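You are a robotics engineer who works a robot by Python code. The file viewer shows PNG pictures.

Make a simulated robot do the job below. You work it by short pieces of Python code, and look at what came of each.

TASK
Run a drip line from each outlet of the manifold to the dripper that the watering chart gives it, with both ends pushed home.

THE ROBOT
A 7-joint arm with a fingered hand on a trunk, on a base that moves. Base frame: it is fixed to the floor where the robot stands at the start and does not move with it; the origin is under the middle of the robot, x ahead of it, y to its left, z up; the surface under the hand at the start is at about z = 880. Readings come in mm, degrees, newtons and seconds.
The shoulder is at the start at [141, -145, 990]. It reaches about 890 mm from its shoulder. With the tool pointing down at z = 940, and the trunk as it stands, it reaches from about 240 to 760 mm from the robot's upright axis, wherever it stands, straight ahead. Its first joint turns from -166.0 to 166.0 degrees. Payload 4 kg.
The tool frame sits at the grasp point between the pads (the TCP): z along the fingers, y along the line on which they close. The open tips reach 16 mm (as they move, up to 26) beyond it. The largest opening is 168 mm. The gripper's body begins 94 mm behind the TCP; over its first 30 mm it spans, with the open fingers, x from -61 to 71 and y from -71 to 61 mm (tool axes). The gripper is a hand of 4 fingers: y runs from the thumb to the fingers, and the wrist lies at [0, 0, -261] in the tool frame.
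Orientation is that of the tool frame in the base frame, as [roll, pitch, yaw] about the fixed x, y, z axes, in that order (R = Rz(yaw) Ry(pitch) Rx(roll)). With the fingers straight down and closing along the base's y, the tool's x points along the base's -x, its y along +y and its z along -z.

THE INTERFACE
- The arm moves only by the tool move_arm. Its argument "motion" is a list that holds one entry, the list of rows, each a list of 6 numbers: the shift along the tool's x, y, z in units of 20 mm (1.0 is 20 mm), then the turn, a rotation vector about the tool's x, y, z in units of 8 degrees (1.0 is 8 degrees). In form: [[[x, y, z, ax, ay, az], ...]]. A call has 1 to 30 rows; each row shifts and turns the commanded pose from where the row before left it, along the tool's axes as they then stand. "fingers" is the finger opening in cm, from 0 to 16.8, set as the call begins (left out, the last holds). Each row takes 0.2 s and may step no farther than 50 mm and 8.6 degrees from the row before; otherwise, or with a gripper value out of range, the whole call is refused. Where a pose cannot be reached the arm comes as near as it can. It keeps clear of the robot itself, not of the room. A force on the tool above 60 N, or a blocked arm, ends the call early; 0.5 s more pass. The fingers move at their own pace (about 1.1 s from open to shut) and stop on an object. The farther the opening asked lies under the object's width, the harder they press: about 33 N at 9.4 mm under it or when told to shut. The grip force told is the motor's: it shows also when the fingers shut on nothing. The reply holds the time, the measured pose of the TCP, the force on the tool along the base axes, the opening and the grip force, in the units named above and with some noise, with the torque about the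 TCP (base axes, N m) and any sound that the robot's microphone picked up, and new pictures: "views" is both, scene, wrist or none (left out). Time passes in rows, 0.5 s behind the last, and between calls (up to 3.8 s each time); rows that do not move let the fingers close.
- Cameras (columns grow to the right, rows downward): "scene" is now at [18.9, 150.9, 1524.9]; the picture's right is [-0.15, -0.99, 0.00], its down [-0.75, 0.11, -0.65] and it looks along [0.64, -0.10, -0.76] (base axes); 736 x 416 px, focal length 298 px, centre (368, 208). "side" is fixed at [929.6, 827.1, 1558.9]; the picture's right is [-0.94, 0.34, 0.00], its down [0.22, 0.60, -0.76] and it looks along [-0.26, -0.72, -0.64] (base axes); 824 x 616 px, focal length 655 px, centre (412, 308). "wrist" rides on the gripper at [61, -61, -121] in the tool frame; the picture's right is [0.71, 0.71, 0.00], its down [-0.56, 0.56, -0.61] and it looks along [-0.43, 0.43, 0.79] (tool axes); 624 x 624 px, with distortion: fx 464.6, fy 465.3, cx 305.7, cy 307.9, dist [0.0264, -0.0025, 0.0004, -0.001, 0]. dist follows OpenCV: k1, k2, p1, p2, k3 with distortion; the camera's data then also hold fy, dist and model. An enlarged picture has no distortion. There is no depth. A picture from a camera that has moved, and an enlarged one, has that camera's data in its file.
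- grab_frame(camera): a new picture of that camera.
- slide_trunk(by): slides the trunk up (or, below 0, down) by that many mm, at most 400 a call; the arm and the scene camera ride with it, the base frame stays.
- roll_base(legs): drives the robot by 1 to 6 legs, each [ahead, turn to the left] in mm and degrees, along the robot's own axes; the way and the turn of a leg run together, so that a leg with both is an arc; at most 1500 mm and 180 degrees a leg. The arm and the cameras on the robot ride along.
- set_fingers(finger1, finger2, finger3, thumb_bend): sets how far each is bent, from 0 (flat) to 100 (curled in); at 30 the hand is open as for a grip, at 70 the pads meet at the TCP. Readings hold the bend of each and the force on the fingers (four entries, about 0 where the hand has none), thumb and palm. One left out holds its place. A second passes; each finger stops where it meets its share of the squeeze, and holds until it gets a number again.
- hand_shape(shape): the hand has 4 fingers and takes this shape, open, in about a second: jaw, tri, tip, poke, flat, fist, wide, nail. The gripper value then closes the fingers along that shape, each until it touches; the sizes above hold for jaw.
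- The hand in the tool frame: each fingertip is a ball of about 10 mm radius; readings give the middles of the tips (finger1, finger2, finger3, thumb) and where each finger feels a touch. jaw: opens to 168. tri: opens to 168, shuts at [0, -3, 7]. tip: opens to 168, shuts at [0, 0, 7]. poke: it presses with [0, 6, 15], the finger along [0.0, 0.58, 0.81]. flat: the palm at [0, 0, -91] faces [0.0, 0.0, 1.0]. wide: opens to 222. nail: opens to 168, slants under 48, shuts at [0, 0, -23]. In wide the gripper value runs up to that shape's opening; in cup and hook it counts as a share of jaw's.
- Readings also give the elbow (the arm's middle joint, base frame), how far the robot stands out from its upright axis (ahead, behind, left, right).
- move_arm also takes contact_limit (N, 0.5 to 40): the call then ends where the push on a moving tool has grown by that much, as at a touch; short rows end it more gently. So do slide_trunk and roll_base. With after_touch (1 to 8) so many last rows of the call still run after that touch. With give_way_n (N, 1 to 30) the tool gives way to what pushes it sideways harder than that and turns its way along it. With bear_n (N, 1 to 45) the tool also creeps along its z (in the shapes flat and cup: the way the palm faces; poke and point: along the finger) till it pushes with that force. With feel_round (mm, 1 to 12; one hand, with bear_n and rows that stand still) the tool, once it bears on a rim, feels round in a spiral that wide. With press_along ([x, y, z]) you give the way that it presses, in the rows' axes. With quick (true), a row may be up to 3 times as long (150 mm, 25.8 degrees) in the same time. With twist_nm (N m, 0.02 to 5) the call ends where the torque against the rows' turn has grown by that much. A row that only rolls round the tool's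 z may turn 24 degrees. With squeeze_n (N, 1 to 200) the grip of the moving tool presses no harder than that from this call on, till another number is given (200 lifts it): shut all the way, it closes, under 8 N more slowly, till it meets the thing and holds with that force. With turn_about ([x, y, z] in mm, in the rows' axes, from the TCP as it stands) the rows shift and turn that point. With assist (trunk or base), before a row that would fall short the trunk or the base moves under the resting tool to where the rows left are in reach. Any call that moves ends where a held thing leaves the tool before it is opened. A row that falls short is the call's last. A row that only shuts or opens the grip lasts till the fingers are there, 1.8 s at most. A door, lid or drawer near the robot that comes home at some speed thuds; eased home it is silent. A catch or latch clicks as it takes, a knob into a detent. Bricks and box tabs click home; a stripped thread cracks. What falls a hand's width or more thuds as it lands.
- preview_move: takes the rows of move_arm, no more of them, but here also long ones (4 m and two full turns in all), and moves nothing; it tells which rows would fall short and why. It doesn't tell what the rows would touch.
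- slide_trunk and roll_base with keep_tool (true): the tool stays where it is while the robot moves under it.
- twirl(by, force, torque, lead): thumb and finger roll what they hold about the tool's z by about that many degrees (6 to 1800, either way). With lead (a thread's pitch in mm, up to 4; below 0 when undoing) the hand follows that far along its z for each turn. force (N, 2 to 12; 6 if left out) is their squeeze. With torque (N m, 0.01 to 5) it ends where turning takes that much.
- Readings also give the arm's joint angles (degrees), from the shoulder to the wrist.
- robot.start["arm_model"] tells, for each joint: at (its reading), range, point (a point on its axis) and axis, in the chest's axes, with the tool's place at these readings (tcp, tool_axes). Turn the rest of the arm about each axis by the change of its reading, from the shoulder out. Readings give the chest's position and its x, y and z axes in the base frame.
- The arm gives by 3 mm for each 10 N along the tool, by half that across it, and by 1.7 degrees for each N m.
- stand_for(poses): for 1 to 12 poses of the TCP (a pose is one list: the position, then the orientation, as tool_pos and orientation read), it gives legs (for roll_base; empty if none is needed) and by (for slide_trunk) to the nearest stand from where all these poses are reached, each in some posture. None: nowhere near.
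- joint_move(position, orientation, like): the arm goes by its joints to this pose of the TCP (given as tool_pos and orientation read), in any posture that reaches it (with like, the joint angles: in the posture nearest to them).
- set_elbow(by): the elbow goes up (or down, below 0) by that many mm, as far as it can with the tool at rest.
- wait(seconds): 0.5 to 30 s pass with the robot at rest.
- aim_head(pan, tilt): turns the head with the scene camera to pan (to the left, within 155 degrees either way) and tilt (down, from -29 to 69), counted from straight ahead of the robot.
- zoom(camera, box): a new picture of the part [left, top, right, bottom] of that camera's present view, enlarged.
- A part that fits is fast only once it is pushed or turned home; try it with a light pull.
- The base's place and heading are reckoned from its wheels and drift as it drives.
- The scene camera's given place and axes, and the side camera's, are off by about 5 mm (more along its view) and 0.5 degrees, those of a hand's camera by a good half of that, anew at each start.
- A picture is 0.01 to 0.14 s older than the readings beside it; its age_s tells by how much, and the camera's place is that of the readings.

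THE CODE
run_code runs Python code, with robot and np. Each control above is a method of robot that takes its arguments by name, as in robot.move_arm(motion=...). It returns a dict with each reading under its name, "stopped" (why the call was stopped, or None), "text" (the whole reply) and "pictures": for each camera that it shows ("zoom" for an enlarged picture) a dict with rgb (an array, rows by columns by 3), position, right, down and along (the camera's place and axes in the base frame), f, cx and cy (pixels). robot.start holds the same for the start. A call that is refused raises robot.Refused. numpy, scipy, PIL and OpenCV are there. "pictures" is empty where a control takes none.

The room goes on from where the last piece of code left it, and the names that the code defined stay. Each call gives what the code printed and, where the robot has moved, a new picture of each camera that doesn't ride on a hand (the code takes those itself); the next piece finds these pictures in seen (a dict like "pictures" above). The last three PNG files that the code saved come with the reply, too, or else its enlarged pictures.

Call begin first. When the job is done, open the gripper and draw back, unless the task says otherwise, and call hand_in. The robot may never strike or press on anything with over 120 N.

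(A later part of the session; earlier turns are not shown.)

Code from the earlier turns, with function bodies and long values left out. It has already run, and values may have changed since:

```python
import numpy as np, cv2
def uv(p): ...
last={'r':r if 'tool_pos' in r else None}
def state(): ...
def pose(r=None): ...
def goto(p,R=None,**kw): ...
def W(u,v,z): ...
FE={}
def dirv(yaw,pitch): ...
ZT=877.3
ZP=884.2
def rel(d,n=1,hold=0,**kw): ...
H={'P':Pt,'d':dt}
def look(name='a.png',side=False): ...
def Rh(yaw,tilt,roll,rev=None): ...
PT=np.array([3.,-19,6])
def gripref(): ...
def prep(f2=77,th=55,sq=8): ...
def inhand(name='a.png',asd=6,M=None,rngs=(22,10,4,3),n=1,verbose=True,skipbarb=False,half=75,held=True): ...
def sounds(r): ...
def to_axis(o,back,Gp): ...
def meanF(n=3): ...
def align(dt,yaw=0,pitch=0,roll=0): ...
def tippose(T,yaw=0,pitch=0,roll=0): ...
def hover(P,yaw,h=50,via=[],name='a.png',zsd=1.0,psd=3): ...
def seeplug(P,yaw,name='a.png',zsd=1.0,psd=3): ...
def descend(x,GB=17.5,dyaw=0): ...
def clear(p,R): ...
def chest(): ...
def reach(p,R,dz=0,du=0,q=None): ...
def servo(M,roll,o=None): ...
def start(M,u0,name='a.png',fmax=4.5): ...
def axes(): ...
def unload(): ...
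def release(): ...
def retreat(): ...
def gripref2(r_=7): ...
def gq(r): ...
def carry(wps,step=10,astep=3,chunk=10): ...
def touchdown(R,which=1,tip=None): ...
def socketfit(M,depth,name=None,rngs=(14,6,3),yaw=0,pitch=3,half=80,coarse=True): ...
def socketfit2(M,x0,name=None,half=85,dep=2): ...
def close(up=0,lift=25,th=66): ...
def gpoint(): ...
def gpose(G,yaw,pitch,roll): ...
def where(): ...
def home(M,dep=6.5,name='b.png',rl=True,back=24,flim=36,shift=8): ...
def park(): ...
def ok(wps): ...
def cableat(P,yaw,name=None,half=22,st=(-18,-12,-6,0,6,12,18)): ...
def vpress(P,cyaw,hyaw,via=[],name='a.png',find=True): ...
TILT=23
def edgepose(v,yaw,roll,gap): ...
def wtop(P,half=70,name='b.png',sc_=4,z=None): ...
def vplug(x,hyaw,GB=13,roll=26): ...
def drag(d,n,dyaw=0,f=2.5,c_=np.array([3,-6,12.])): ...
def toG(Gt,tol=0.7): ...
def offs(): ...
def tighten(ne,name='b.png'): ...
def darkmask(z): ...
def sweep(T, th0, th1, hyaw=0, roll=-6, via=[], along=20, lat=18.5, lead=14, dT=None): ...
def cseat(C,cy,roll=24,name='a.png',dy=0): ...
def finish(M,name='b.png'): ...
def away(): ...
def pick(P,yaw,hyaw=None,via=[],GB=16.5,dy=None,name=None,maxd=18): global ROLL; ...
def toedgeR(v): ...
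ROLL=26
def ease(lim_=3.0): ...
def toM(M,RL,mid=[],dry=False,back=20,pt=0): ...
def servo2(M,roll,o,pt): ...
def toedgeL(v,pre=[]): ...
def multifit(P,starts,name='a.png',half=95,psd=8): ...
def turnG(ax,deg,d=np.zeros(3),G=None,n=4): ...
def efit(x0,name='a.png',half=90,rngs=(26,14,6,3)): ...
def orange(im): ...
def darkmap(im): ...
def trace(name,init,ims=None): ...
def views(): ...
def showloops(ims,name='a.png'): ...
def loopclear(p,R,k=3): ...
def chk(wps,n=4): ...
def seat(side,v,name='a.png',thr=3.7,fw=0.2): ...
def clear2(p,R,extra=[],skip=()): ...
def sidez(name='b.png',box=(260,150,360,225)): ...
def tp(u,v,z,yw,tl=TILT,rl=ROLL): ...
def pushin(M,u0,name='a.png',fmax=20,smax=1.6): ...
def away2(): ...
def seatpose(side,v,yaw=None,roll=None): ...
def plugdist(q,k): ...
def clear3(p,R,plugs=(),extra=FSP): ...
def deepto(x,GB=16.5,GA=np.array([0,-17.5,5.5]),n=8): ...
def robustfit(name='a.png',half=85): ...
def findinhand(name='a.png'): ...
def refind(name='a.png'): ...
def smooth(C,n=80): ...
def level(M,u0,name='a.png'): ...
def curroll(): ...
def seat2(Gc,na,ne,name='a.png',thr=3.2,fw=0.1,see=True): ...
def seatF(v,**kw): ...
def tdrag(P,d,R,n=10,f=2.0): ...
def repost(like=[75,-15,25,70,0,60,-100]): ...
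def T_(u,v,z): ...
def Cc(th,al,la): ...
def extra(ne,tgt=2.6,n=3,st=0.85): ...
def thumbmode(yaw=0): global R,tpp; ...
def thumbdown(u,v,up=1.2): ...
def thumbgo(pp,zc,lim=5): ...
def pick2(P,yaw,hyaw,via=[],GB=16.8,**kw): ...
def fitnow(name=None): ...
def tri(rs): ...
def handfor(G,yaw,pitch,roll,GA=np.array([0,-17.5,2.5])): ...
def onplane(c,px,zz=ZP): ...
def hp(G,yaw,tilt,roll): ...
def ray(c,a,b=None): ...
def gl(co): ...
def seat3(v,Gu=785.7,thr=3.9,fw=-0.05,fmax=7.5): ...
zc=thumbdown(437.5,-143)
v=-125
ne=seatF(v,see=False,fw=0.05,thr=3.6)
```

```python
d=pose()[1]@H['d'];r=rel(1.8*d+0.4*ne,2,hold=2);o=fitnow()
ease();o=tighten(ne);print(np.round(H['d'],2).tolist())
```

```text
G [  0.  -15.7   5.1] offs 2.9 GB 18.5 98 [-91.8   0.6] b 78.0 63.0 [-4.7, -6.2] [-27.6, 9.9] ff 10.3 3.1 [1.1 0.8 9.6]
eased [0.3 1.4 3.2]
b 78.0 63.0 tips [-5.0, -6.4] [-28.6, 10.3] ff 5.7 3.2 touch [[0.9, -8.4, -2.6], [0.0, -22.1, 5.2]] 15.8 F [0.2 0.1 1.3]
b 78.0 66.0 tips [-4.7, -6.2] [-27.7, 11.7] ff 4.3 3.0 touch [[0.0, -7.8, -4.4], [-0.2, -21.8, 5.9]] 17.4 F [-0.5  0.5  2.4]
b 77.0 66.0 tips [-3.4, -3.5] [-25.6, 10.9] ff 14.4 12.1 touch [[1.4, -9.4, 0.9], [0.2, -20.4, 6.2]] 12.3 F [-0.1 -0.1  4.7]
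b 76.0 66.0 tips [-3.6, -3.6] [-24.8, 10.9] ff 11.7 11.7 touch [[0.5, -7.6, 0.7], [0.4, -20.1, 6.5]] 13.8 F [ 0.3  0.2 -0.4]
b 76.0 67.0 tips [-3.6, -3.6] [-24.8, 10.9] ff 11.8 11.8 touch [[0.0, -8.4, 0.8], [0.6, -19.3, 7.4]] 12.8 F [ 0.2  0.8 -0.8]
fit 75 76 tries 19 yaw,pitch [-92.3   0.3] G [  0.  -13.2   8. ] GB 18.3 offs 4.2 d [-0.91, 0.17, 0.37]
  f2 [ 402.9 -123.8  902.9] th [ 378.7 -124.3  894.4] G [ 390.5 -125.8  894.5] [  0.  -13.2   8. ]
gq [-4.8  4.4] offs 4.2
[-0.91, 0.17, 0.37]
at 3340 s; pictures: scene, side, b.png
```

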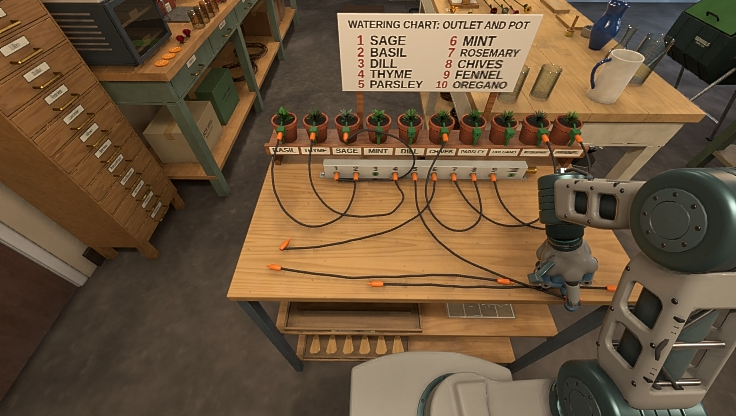

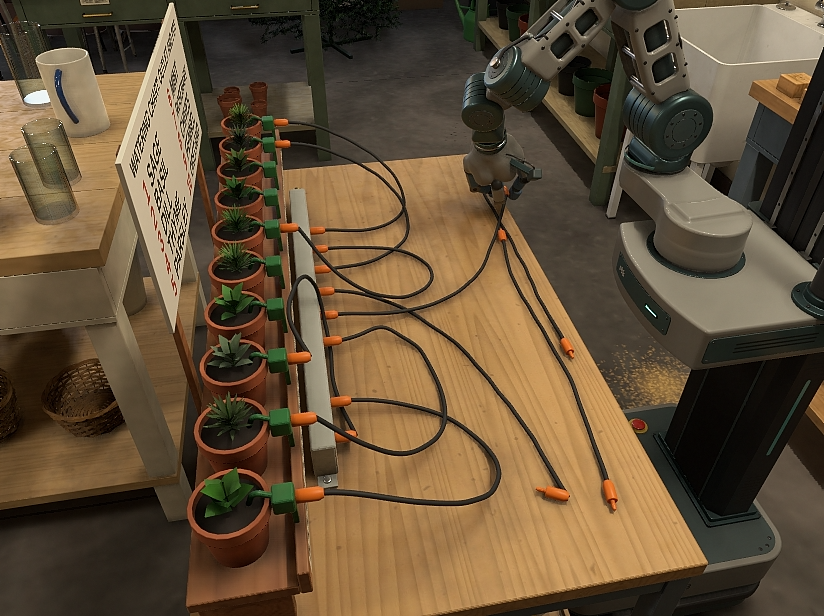

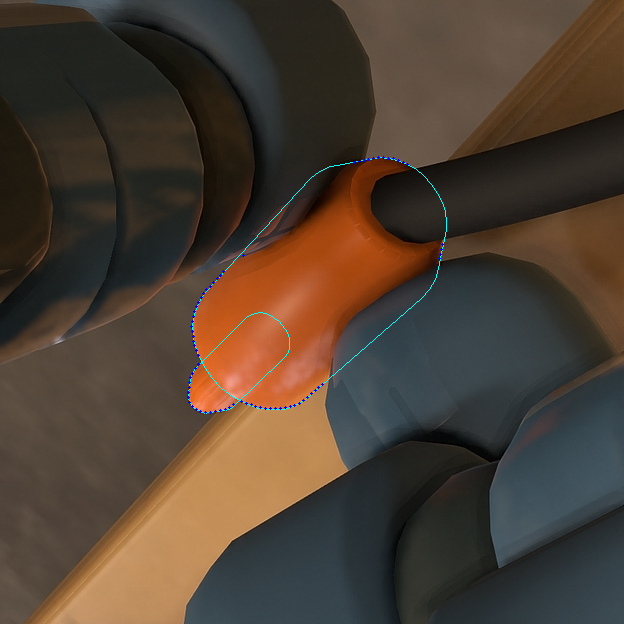

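```python
M=FE['D7'];RL=2;pt=5
mid=[gpose(W(400,-122,935),-92,6,14),gpose(W(490,-100,965),-75,10,12),gpose(W(610,-50,1005),-42,10,8),gpose(W(710,0,1020),-14,8,4)]
wps=mid+[tippose(M+W(-42,0,4),0,pt,RL),tippose(M+W(-20,0,0),0,pt,RL)]
if chk(wps):
    o=toM(M,RL,mid,pt=pt);print(o['hs'],offs(),np.round(H['d'],2).tolist());sidez('c.png',(240,140,480,320))
```

```text
((36.3, (40, 0, -39), 'table'), (127, 'c7', (0, 47, -70)))
    ((69.1, (40, 0, -39), 'table'), (96, 'c7', (0, 46, -38)))
    ((100.1, (40, 0, -39), 'table'), (95, 'c7', (0, -24, 11)))
    ((102.8, (-40, 0, -42), 'drip'), (89, 'c8', (0, 46, -38)))
    ((62.8, (-28, 0, -33), 'drip'), (58, 'c8', (0, 46, -38)))
    ((41.9, (-16, 0, -25), 'drip'), (42, 'c8', (0, 46, -38)))
OK
[(62.2, (40, 0, -39), 'table'), (89.4, (40, 0, -39), 'table'), (131.3, (40, 0, -39), 'table'), (102.8, (-40, 0, -42), 'drip'), (62.8, (-28, 0, -33), 'drip'), (41.9, (-16, 0, -25), 'drip'), (15.3, (-16, 0, -25), 'drip')] OK
  c [ 449.9 -141.3  954.1] ff 11.8 11.9 13.7 [-4.2  3.7] F [ 0.4  0.2 -0.3]
  c [ 546.  -108.3  985. ] ff 11.8 11.8 13.9 [-3.8  4.6] F [ 0.4 -1.2 -0.2]
  c [ 643.3  -62.7 1009.9] ff 11.7 11.8 13.2 [-4.5  4.6] F [-0.2  0.2 -0.7]
  c [ 740.9   -6.2 1023.5] ff 11.7 11.8 13.4 [-4.6  6. ] F [-0.2  0.3 -1. ]
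  c [ 808.4   23.2 1018. ] ff 11.6 11.8 12.7 [-4.7  5.4] F [-0.1 -0.   0.7]
inhand tip [-27.6  -7.9  19.3] yaw,pitch [0.5 5.1] GB 20.2 G-c [1.5 0.6 3.3] n 62 59
 hole-M [-0.   0.  -0.6] 0.88 tip-hole [-19.3   3.5   0.2]
0.8769886493682861 4.1 [-0.91, 0.18, 0.38]
at 3353 s; pictures: scene, side, b.png, c.png
```

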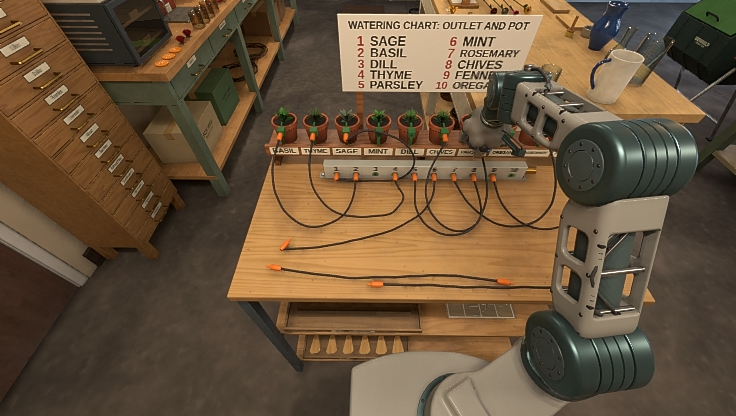

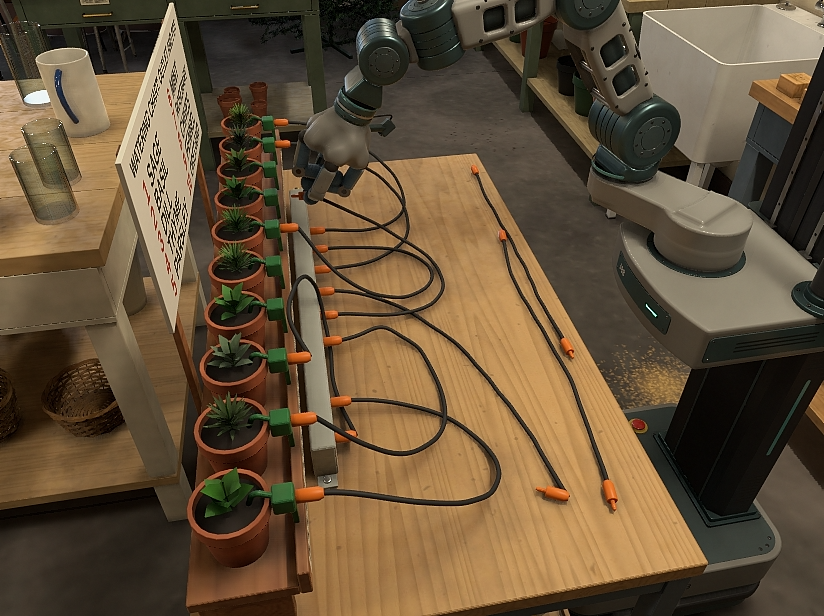

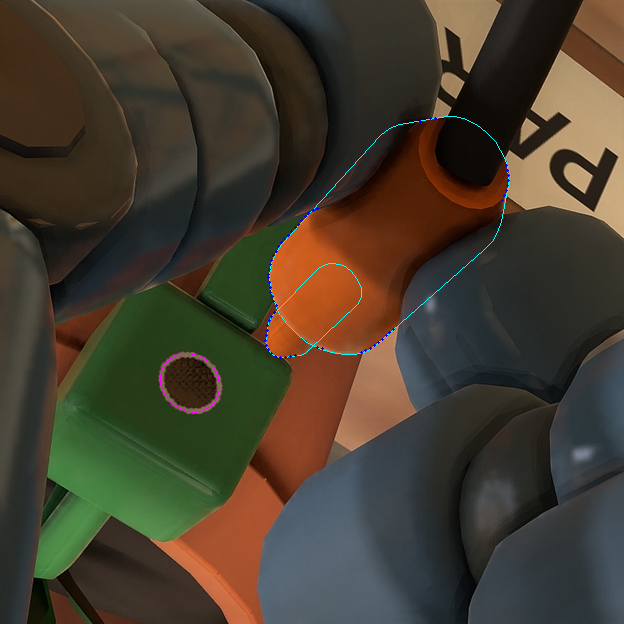

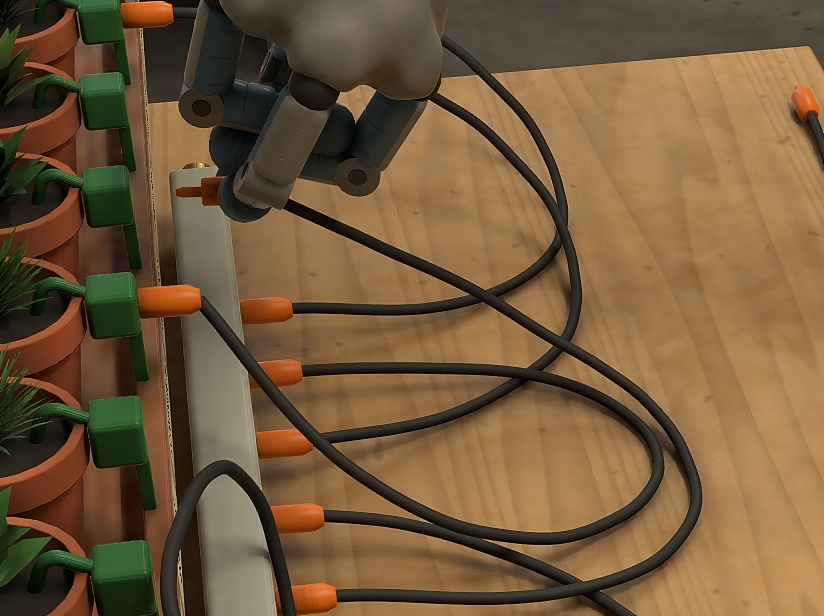

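```python
def lastlook(M,u0):
    r=rel(W(-1.8-u0,0,0),3,hold=2,contact_limit=3);o=inhand(None,M=M,rngs=(10,4,3),verbose=False);e=uv(o['tip']-o['hole']);print('  last',e,round(o['hs'],2),o['nq'],o['x'][3:])
    if o['hs']>0.35 and np.hypot(e[1],e[2])<5: rel(W(0,-0.8*e[1],-0.8*e[2]+0.2),1,hold=2)
    return e[0]
o,u0=servo2(M,RL,o,pt);u0=lastlook(M,u0);o,dep=level(M,u0,name='b.png');print(last['r']['finger forces'],offs())
```

```text
tip-hole [-8.9 -1.4  0.9] 0.78 87 [0.4 5.1]
  tip-hole [-4.2 -0.3 -0.5] 0.74 87 [0.4 5.1]
  last [-0.7 -0.  -0. ] 0.69 87 [0.3 5.1]
b 76.0 67.0 tips [-3.6, -3.6] [-24.8, 10.9] ff 11.6 11.8 touch [[0.5, -8.2, 1.5], [0.5, -19.4, 6.9]] 12.4 F [-2.1  0.4  0.9]
  depth [ 2.3 -0.5 -0.6] [0.2 4.9] 67 [-0.9 -1.   0.2]
  depth [ 2.3 -0.  -0.7] [0.8 3.7] 65 [-2.4  0.1 -0.2]
  depth [ 4.7 -0.5 -1.4] [1.1 3.1] 62 [-4.1 -0.3 -1. ]
  depth [ 3.5 -0.4 -0.4] [0.5 1.8] 60 [-3.  -0.2 -0.7]
[0.0, 11.2, 0.0, 0.0, 12.1, 0.0] 3.1
at 3366 s; pictures: scene, side, b.png
```

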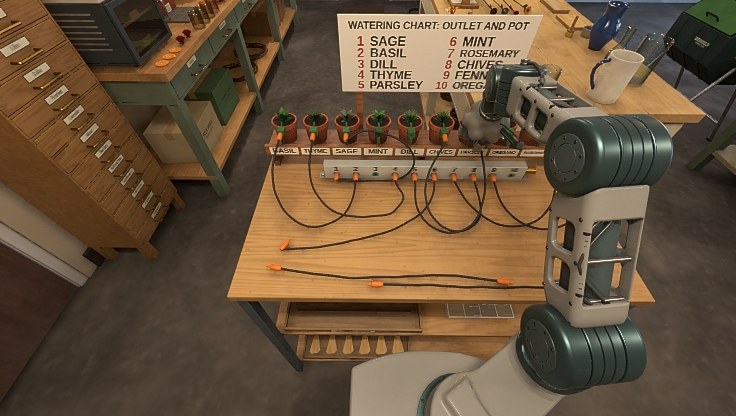

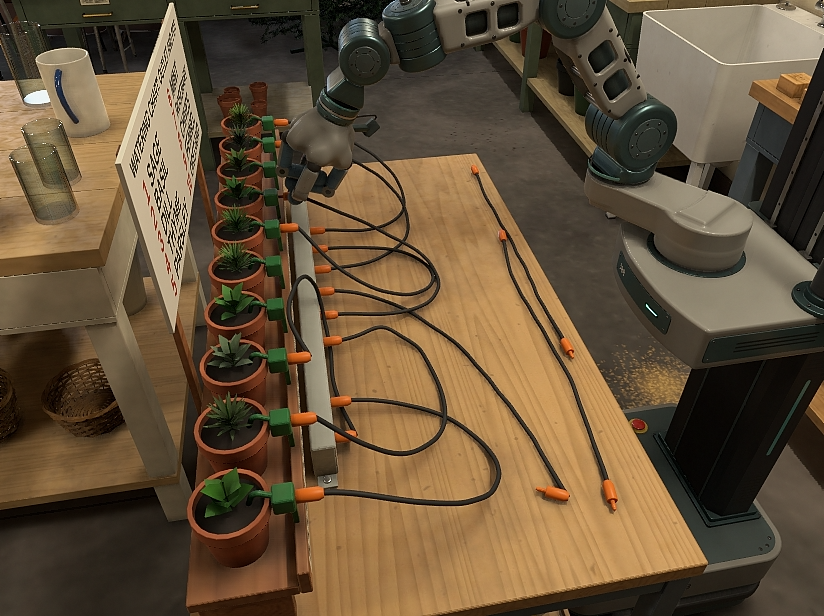

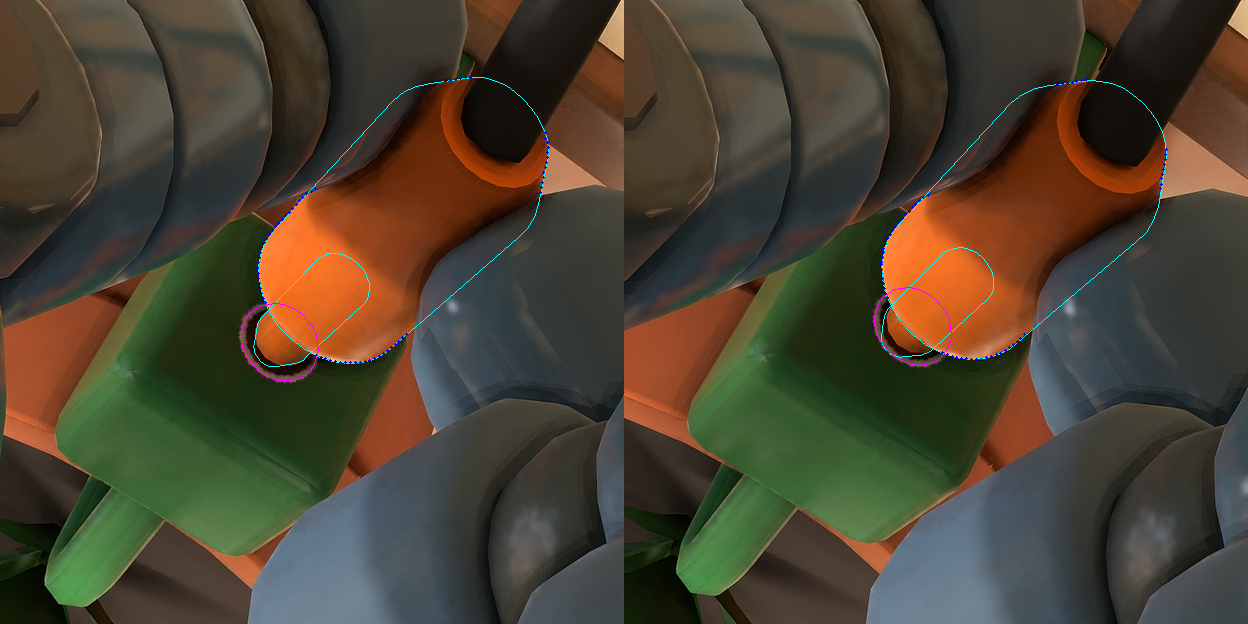

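```python
o,dep,snap=pushin(M,2.0);print(dep,snap,last['r']['finger forces'])
if snap: finish(M)
elif dep>6.3: snap=home(M,dep,shift=10)
```

```text
b 76.0 67.0 tips [-3.6, -3.6] [-24.8, 10.9] ff 11.0 12.1 touch [[-0.3, -8.1, 1.1], [0.6, -19.7, 7.6]] 13.3 F [-3.9 -1.3 -1.1]
  depth [ 5.9 -0.4 -1. ] [0.3 0.9]
  depth [6.5 0.4 0.3] slip [-0.2  0.2  0.1] [0.9 1.1] F [-4.1 -0.6 -1. ] ff [0.0, 11.3] [-4.7  3.8] [] 59
  depth [ 5.1  0.7 -0.8] slip [-0.4  0.2  0.3] [1.1 1.2] F [-5.9 -0.3 -0.7] ff [0.0, 11.6] [-5.1  5.3] [] 59
  depth [ 7.5 -0.8 -0.6] slip [-0.6  0.4  0.4] [1.8 1.1] F [-8.   0.  -0.4] ff [0.0, 12.1] [-5.8  3.2] [] 57
  depth [ 6.6 -0.1 -0.9] slip [-0.9  0.5  0.4] [2.1 0.9] F [-10.7   0.4  -0.2] ff [0.0, 12.4] [-5.2  3.9] [] 58
  depth [ 8.3 -0.6 -0.3] slip [-1.1  0.4  0.4] [2.  0.9] F [-11.4   0.2  -0.4] ff [0.0, 12.3] [-5.2  3.2] [] 59
  depth [10.1 -0.8 -1. ] slip [-2.5  0.9 -1. ] [2.2 1.9] F [-7.2 -0.4  0.5] ff [0.1, 11.4] [-5.5  3.8] [] 45
10.067746131863935 False [0.0, 11.5, 0.0, 0.1, 10.7, 0.0]
socket: face-M [-2.9 -1.1 -1. ] yaw,pitch [1.5 0.7] n 102 102
  to taper [ 1.1 -3.6 -3.6]
b 76.0 68.0 tips [-1.7, -2.8] [-22.9, 10.8] ff 10.6 10.7 touch [[-3.3, -6.6, 2.3], [-3.1, -16.8, 7.9]] 11.6 F [-1.9 -1.1  1.1]
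   [ 0.8  0.8 -1.2] F [-8.9 -1.   0.6] [0.0, 12.3] 12.6 []
   [ 3.6 -0.1 -1. ] F [-9.5 -0.   0.1] [0.0, 13.4] 12.6 ['heard: snap']
   [ 5.  -1.1 -0.1] F [-13.1   0.9   0.1] [0.0, 16.1] 13.3 []
   [ 5.4 -0.2 -1.7] F [-16.4   1.    0.5] [0.0, 17.8] 12.5 []
socket: face-M [ 1.1 -0.6  0. ] yaw,pitch [-0.4 -0.5] n 106 104
SNAP
at 3401 s; pictures: scene, side, a.png, b.png
```

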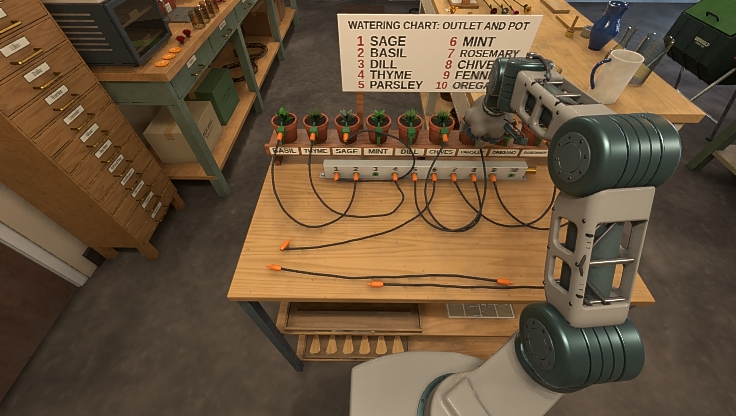

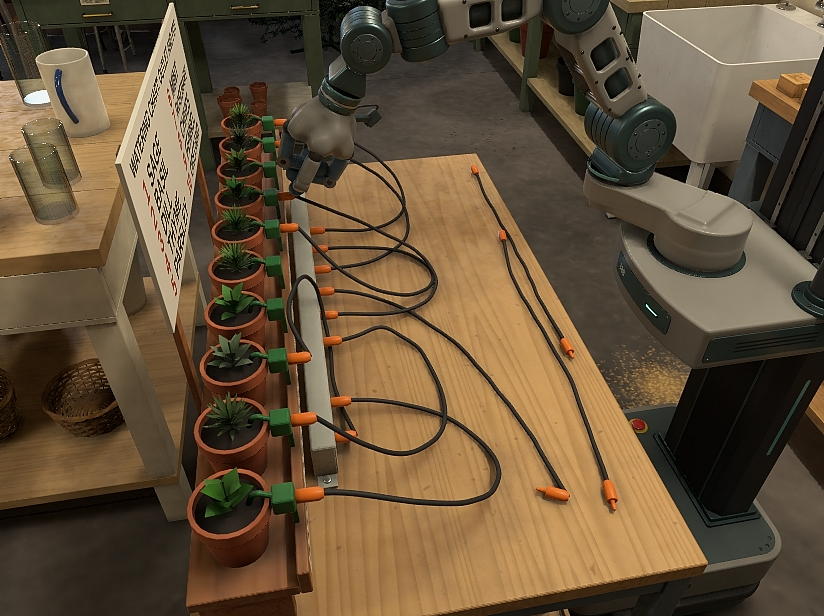

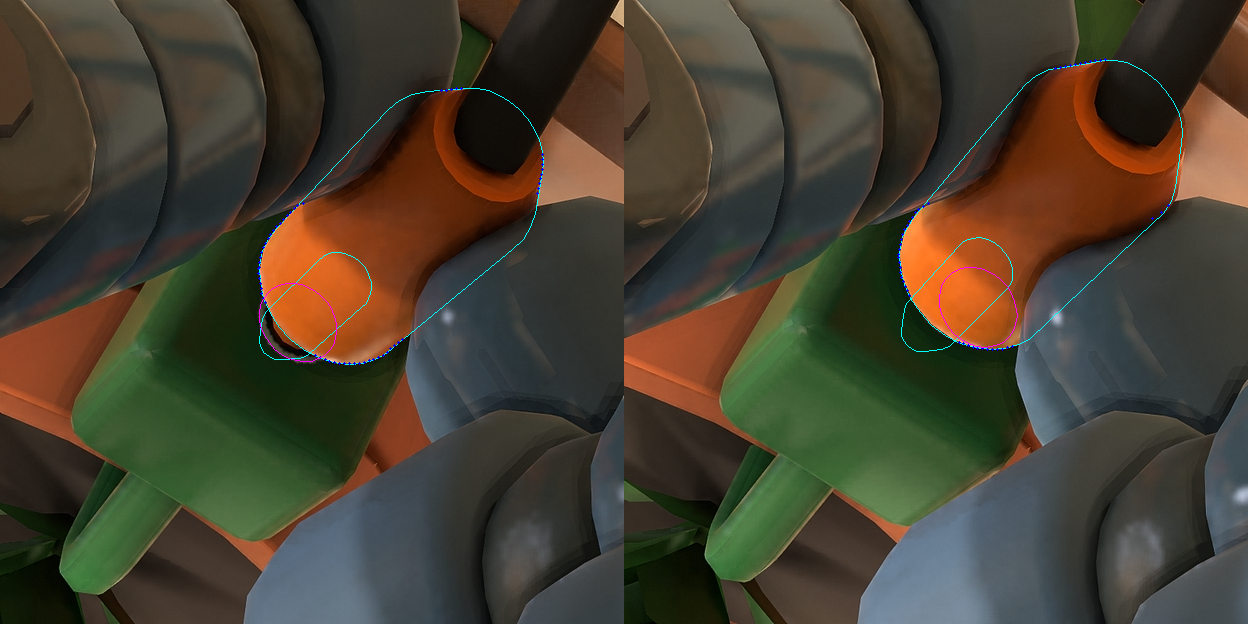

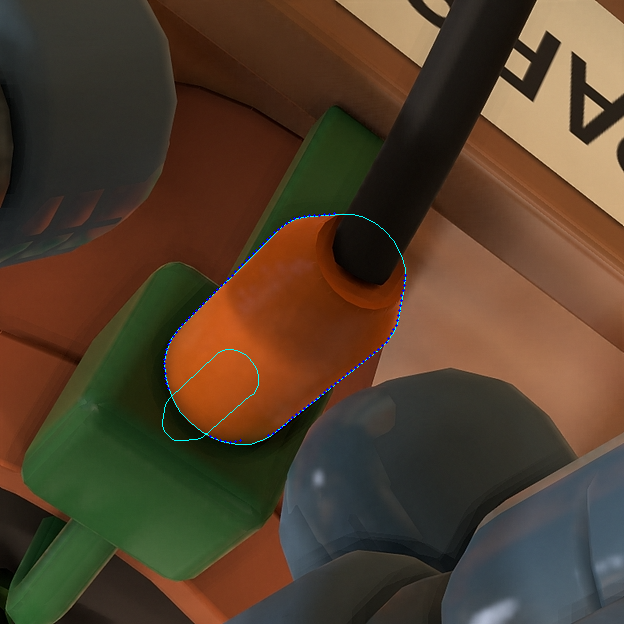

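```python
away2();park();print(last['r']['joint angles']);z=look('a.png')
ims=views()
trace('c5',[(757,191,902),(690,188,897),(630,170,888),(585,120,882),(585,60,890),(640,15,930),(720,10,985),(797,19,1015)],ims)
trace('c8',[(752,11,902),(690,8,897),(630,20,890),(590,70,885),(600,125,890),(660,160,920),(740,150,965),(797,114,1017)],ims)
showloops(ims,'b.png')
```

```text
[86.9, -43.2, 17.0, 78.4, -10.1, 69.8, -93.5]
c5 len 509 [(757, 190, 902), (685, 188, 896), (638, 163, 899), (606, 140, 892), (589, 118, 884), (587, 88, 885), (598, 57, 894), (622, 32, 907), (663, 14, 927), (726, 6, 963)]
c8 len 519 [(752, 11, 902), (678, 9, 891), (632, 21, 887), (608, 43, 885), (595, 70, 884), (586, 95, 884), (591, 122, 887), (622, 153, 896), (675, 171, 916), (742, 159, 957)]
at 3408 s; pictures: scene, side, a.png, b.png
```

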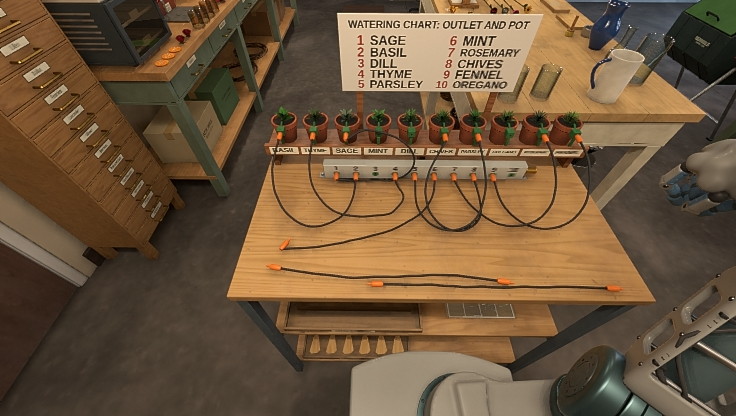

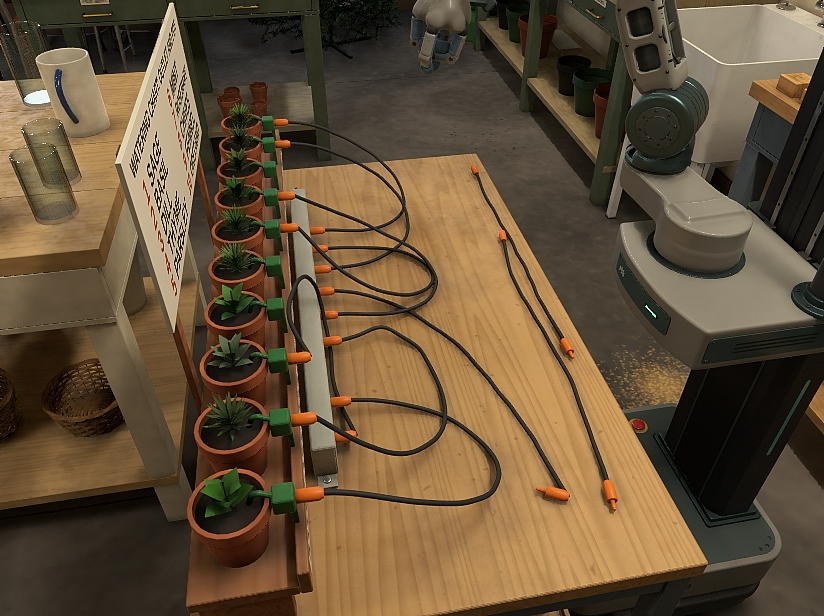

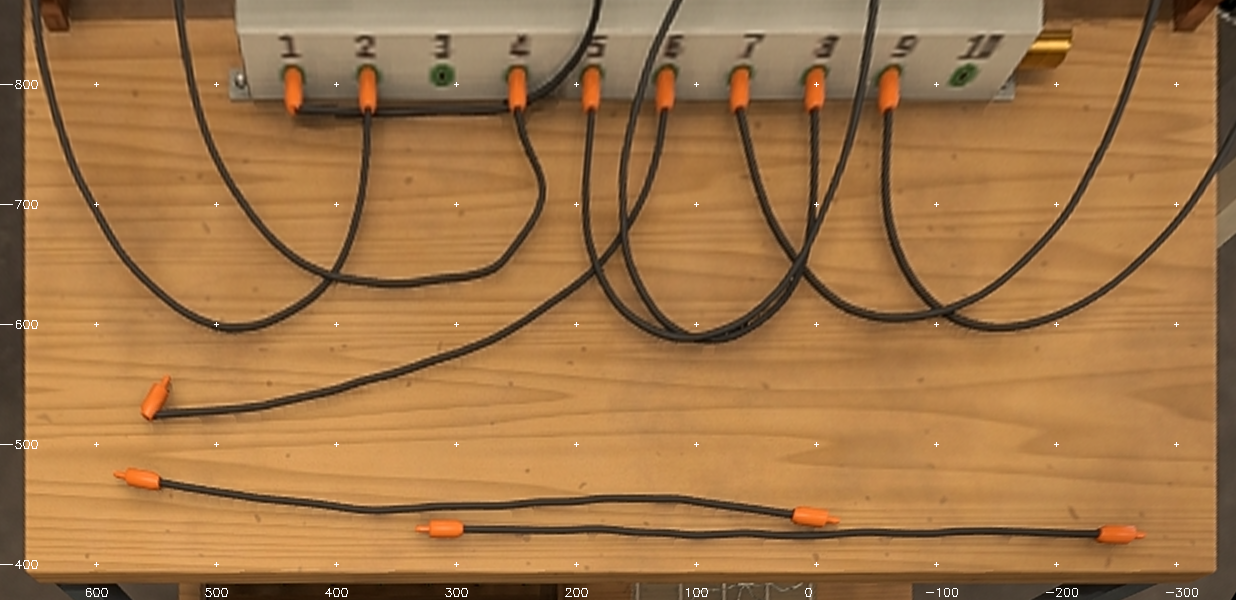

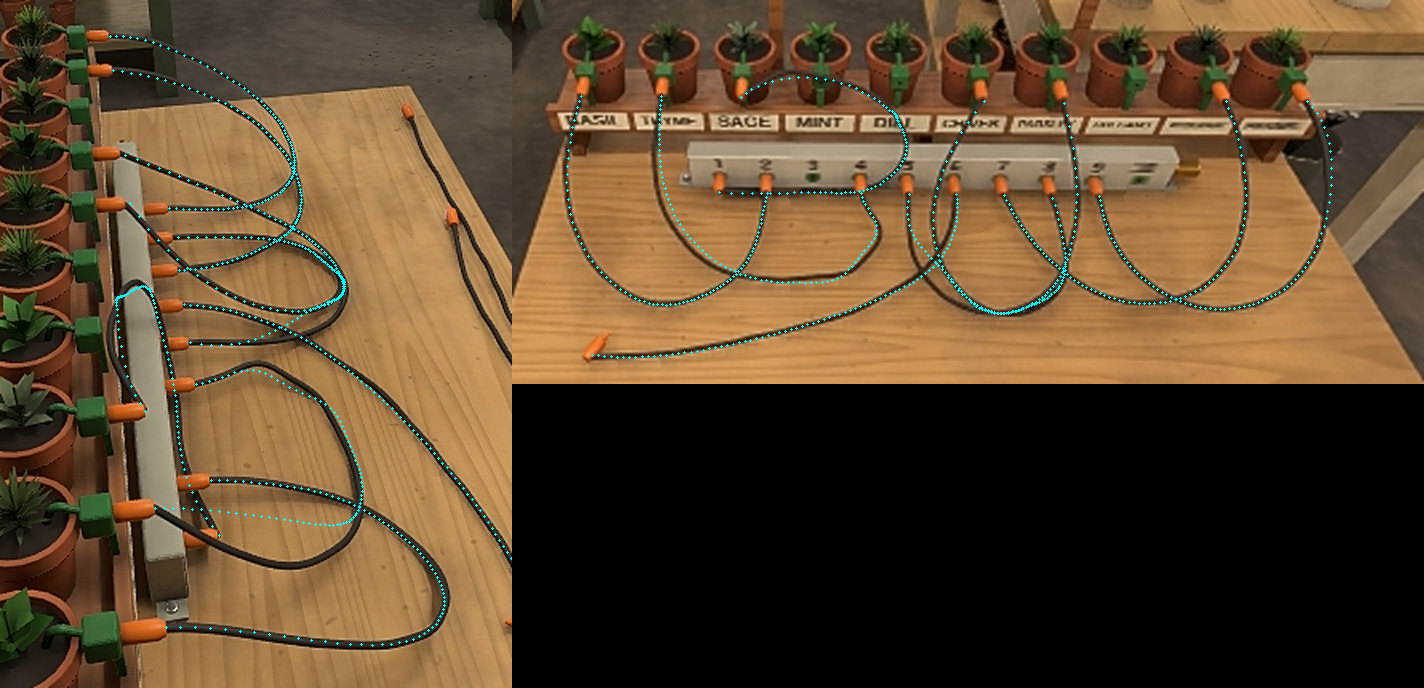

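```python
prep(78,56,8)
R1=Rh(-88,TILT,ROLL);P=W(425,-250,ZP)
via2=[(W(540,-220,1060),Rh(-40,18,8))]
wps=via2+[(P-8*dirv(-88,0)+[0,0,50]-R1@PT,R1),(P-R1@gripref(),R1)]
print(chk(wps));print(last['r']['joint angles'])
```

```text
((195.1, (40, 0, -39), 'table'), (146, 'c9', (0, -24, 11)))
    ((55.2, (0, 46, -38), 'table'), (91, 'c9', (0, 47, -70)))
    ((1.9, (0, 46, -38), 'table'), (63, 'c9', (0, 43, -112)))
OK
False
[86.9, -43.3, 17.0, 78.4, -10.0, 69.8, -93.5]
at 3411 s; pictures: scene, side
```

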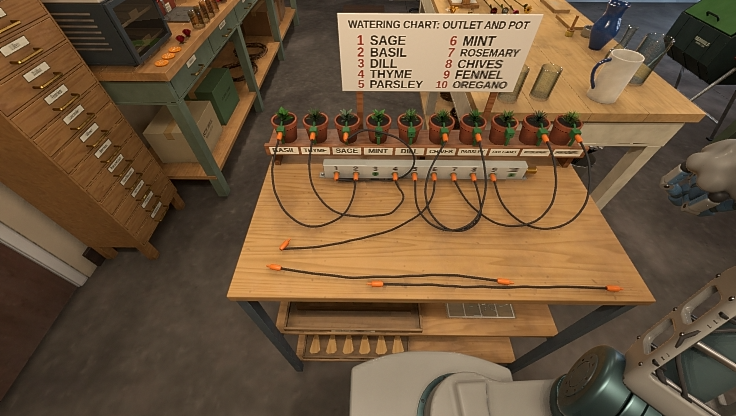

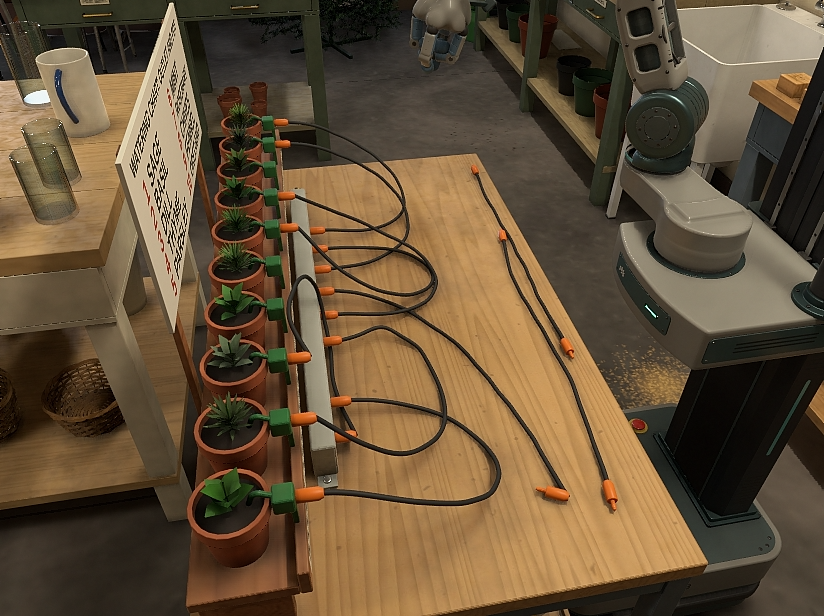

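```python
o=pick2(P,-90,-90,via=via2,GB=15.6)
for v in (-245,-225):
    wps=[gpose(W(410,v,912),-93,3,20),gpose(W(396,v,900),-93,3,13)]
    print(v);chk(wps)
print(last['r']['joint angles'])
```

```text
plug [ 421.2 -258.8  883.4] [-92.2   0.4] q 0.94 159 159 j [69.7, -53.2, 32.2, 100.9, 54.6, 55.4, -55.0]
dy 2 (207.3, (0, 0, -261), 'manifold') OK
STOP stopped in row 11: the force on the tool changed by as much as was asked; the commanded po
err [0.2 1.7 6. ] [0.1, 0.0, 0.0, 0.0, 0.0, 0.0]
b 78.0 56.0 tips [-4.1, -5.5] [-39.7, 7.5] ff 0.0 0.0 touch [None, None] None F [-0.1 -0.1  0.1]
b 77.0 63.0 tips [-4.1, -5.5] [-27.9, 8.6] ff 2.5 8.7 touch [[-0.1, -8.1, -0.6], [3.6, -26.9, 17.0]] 26.0 F [-2.1  0.4  6.6]
b 77.0 64.0 tips [-2.6, -5.0] [-25.4, 8.2] ff 6.3 5.9 touch [[-1.4, -7.7, 2.4], [-0.8, -19.1, 6.7]] 12.2 F [ 0.2 -0.5  0.1]
gq [-5.1  7.4]
fit 78 79 tries 18 yaw,pitch [-93.6   2.5] G [  0.  -12.    9.9] GB 14.2 offs 8.2 d [-0.93, 0.09, 0.34]
  f2 [ 440.6 -242.   915.8] th [ 414.4 -242.9  914. ] G [ 425.7 -245.5  907.2] [  0.  -12.    9.9]
offs 8.2
-245
    ((35.9, (0, 46, -38), 'table'), (89, 'c9', (0, 47, -70)))
    ((35.3, (40, 0, -39), 'table'), (109, 'c9', (0, 47, -70)))
OK
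-225
    ((35.9, (0, 46, -38), 'table'), (88, 'c9', (0, 47, -70)))
    ((35.3, (40, 0, -39), 'table'), (107, 'c9', (0, 47, -70)))
OK
[72.8, -56.7, 34.1, 102.5, 50.0, 53.3, -49.2]
at 3425 s; pictures: scene, side, a.png
```

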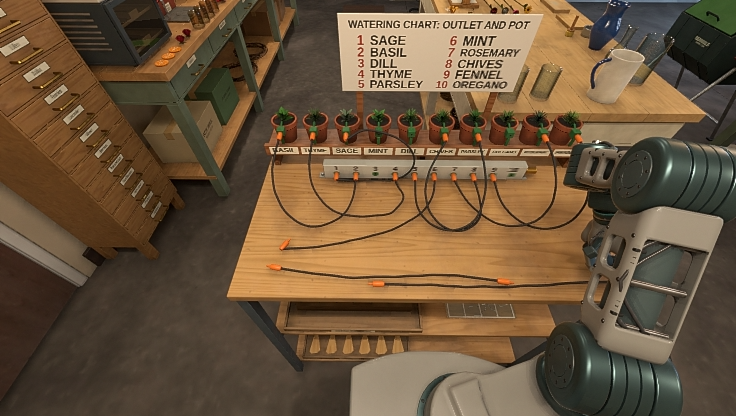

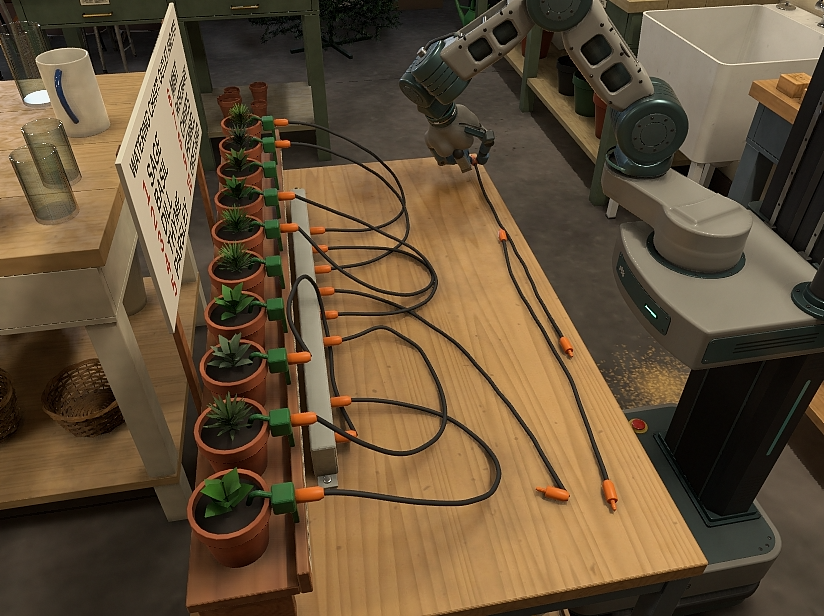

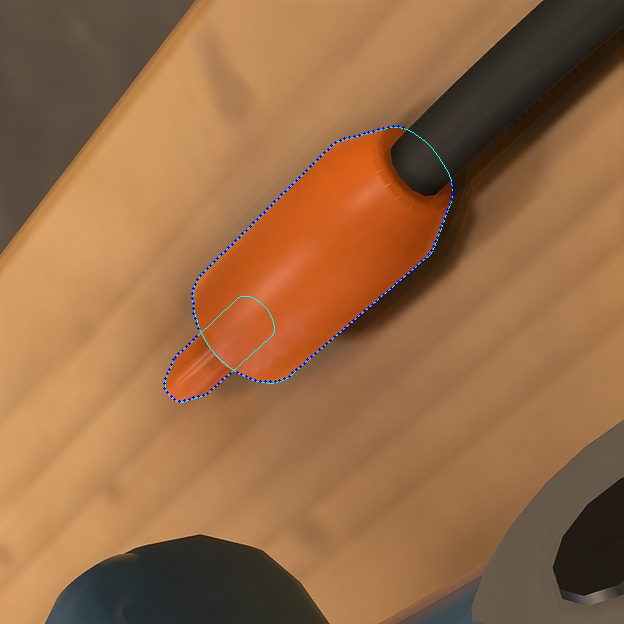

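```python
v=-245
carry([gpose(W(410,v,912),-93,3,20),gpose(W(396,v,900),-93,3,13)]);state();o=fitnow();where()
wtop(W(395,-235,ZT),50,'b.png',6,z=ZT)
```

```text
c [ 394.3 -271.4  902.5] ff 6.2 5.8 13.3 [-4.  7.] F [ 0.8  0.7 -0.7]
   G [  0.  -11.9   9.9] offs 8.2 GB 14.4 85 [-93.7   3.9] b 77.0 64.0 [-2.6, -5.0] [-25.4, 8.2] ff 6.2 5.7 [-1.2  0.3 -0.2]
  f2 [ 409.  -241.3  912.1] th [ 383.5 -242.7  905.5] G [ 396.1 -245.3  900.9] [  0.  -11.9   9.9]
at 3428 s; pictures: scene, side, b.png
```

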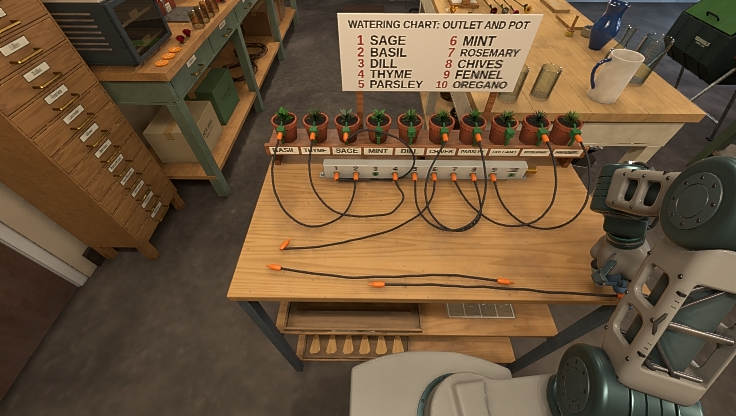

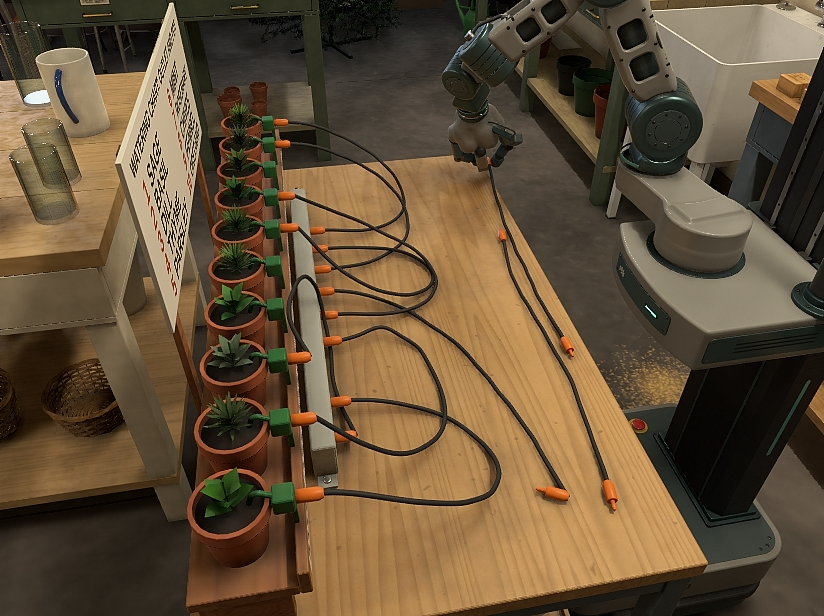

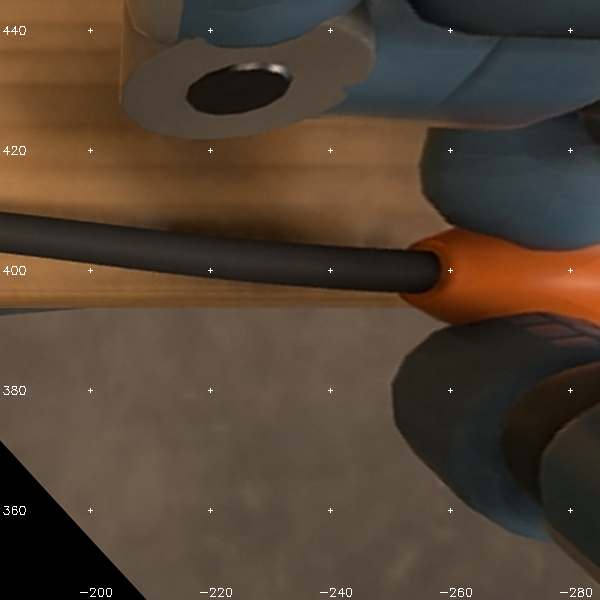

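```python
ne=seat2(W(394.2,v,884.1),W(-0.15,0,0.99),W(-0.28,0,0.96),see=False,fw=0.0,thr=3.2);where();print(np.round(H['d'],2).tolist())
```

```text
STOP stopped in row 8: the force on the tool changed by as much as was asked; the commanded pos
b 77.0 64.0 tips [-2.6, -5.0] [-25.4, 8.2] ff 6.7 5.9 touch [[-2.2, -7.0, 0.4], [-0.3, -18.9, 7.3]] 13.9 F [-0.8  0.5  0.6]
  f2 [ 408.  -240.3  895.1] th [ 382.5 -241.7  888.5] G [ 395.1 -244.3  883.9] [  0.  -11.9   9.9]
    [  0.  -13.    8.5] 6.8 14.9 84 [-92.9   0.9] ff 4.7 3.9 [-1.7 -0.1  6.5]
    [  0.  -13.8   7.6] 5.9 15.1 83 [-92.7   0.8] ff 4.7 4.4 [-0.6  0.2  5.1]
    [  0.  -14.2   6.8] 5.0 15.5 89 [-92.7   0.9] ff 5.4 4.3 [-1.1  0.4  5.9]
    [  0.  -14.9   5.7] 3.7 16.3 94 [-92.4   0.7] ff 6.7 3.7 [-0.2 -0.2  5.2]
    [  0.  -14.9   5.6] 3.6 16.3 95 [-92.4   0.7] ff 6.5 3.0 [-0.1 -0.2  5. ]
    [  0.  -15.4   5.1] 2.9 16.4 96 [-92.2   0.8] ff 9.7 3.2 [ 0.9 -0.3  7.9]
  f2 [ 410.7 -241.3  891. ] th [ 383.1 -242.1  882.2] G [ 396.3 -243.1  883.7] [  0.  -15.4   5.1]
[-0.92, 0.12, 0.38]
at 3441 s; pictures: scene, side, a.png
```

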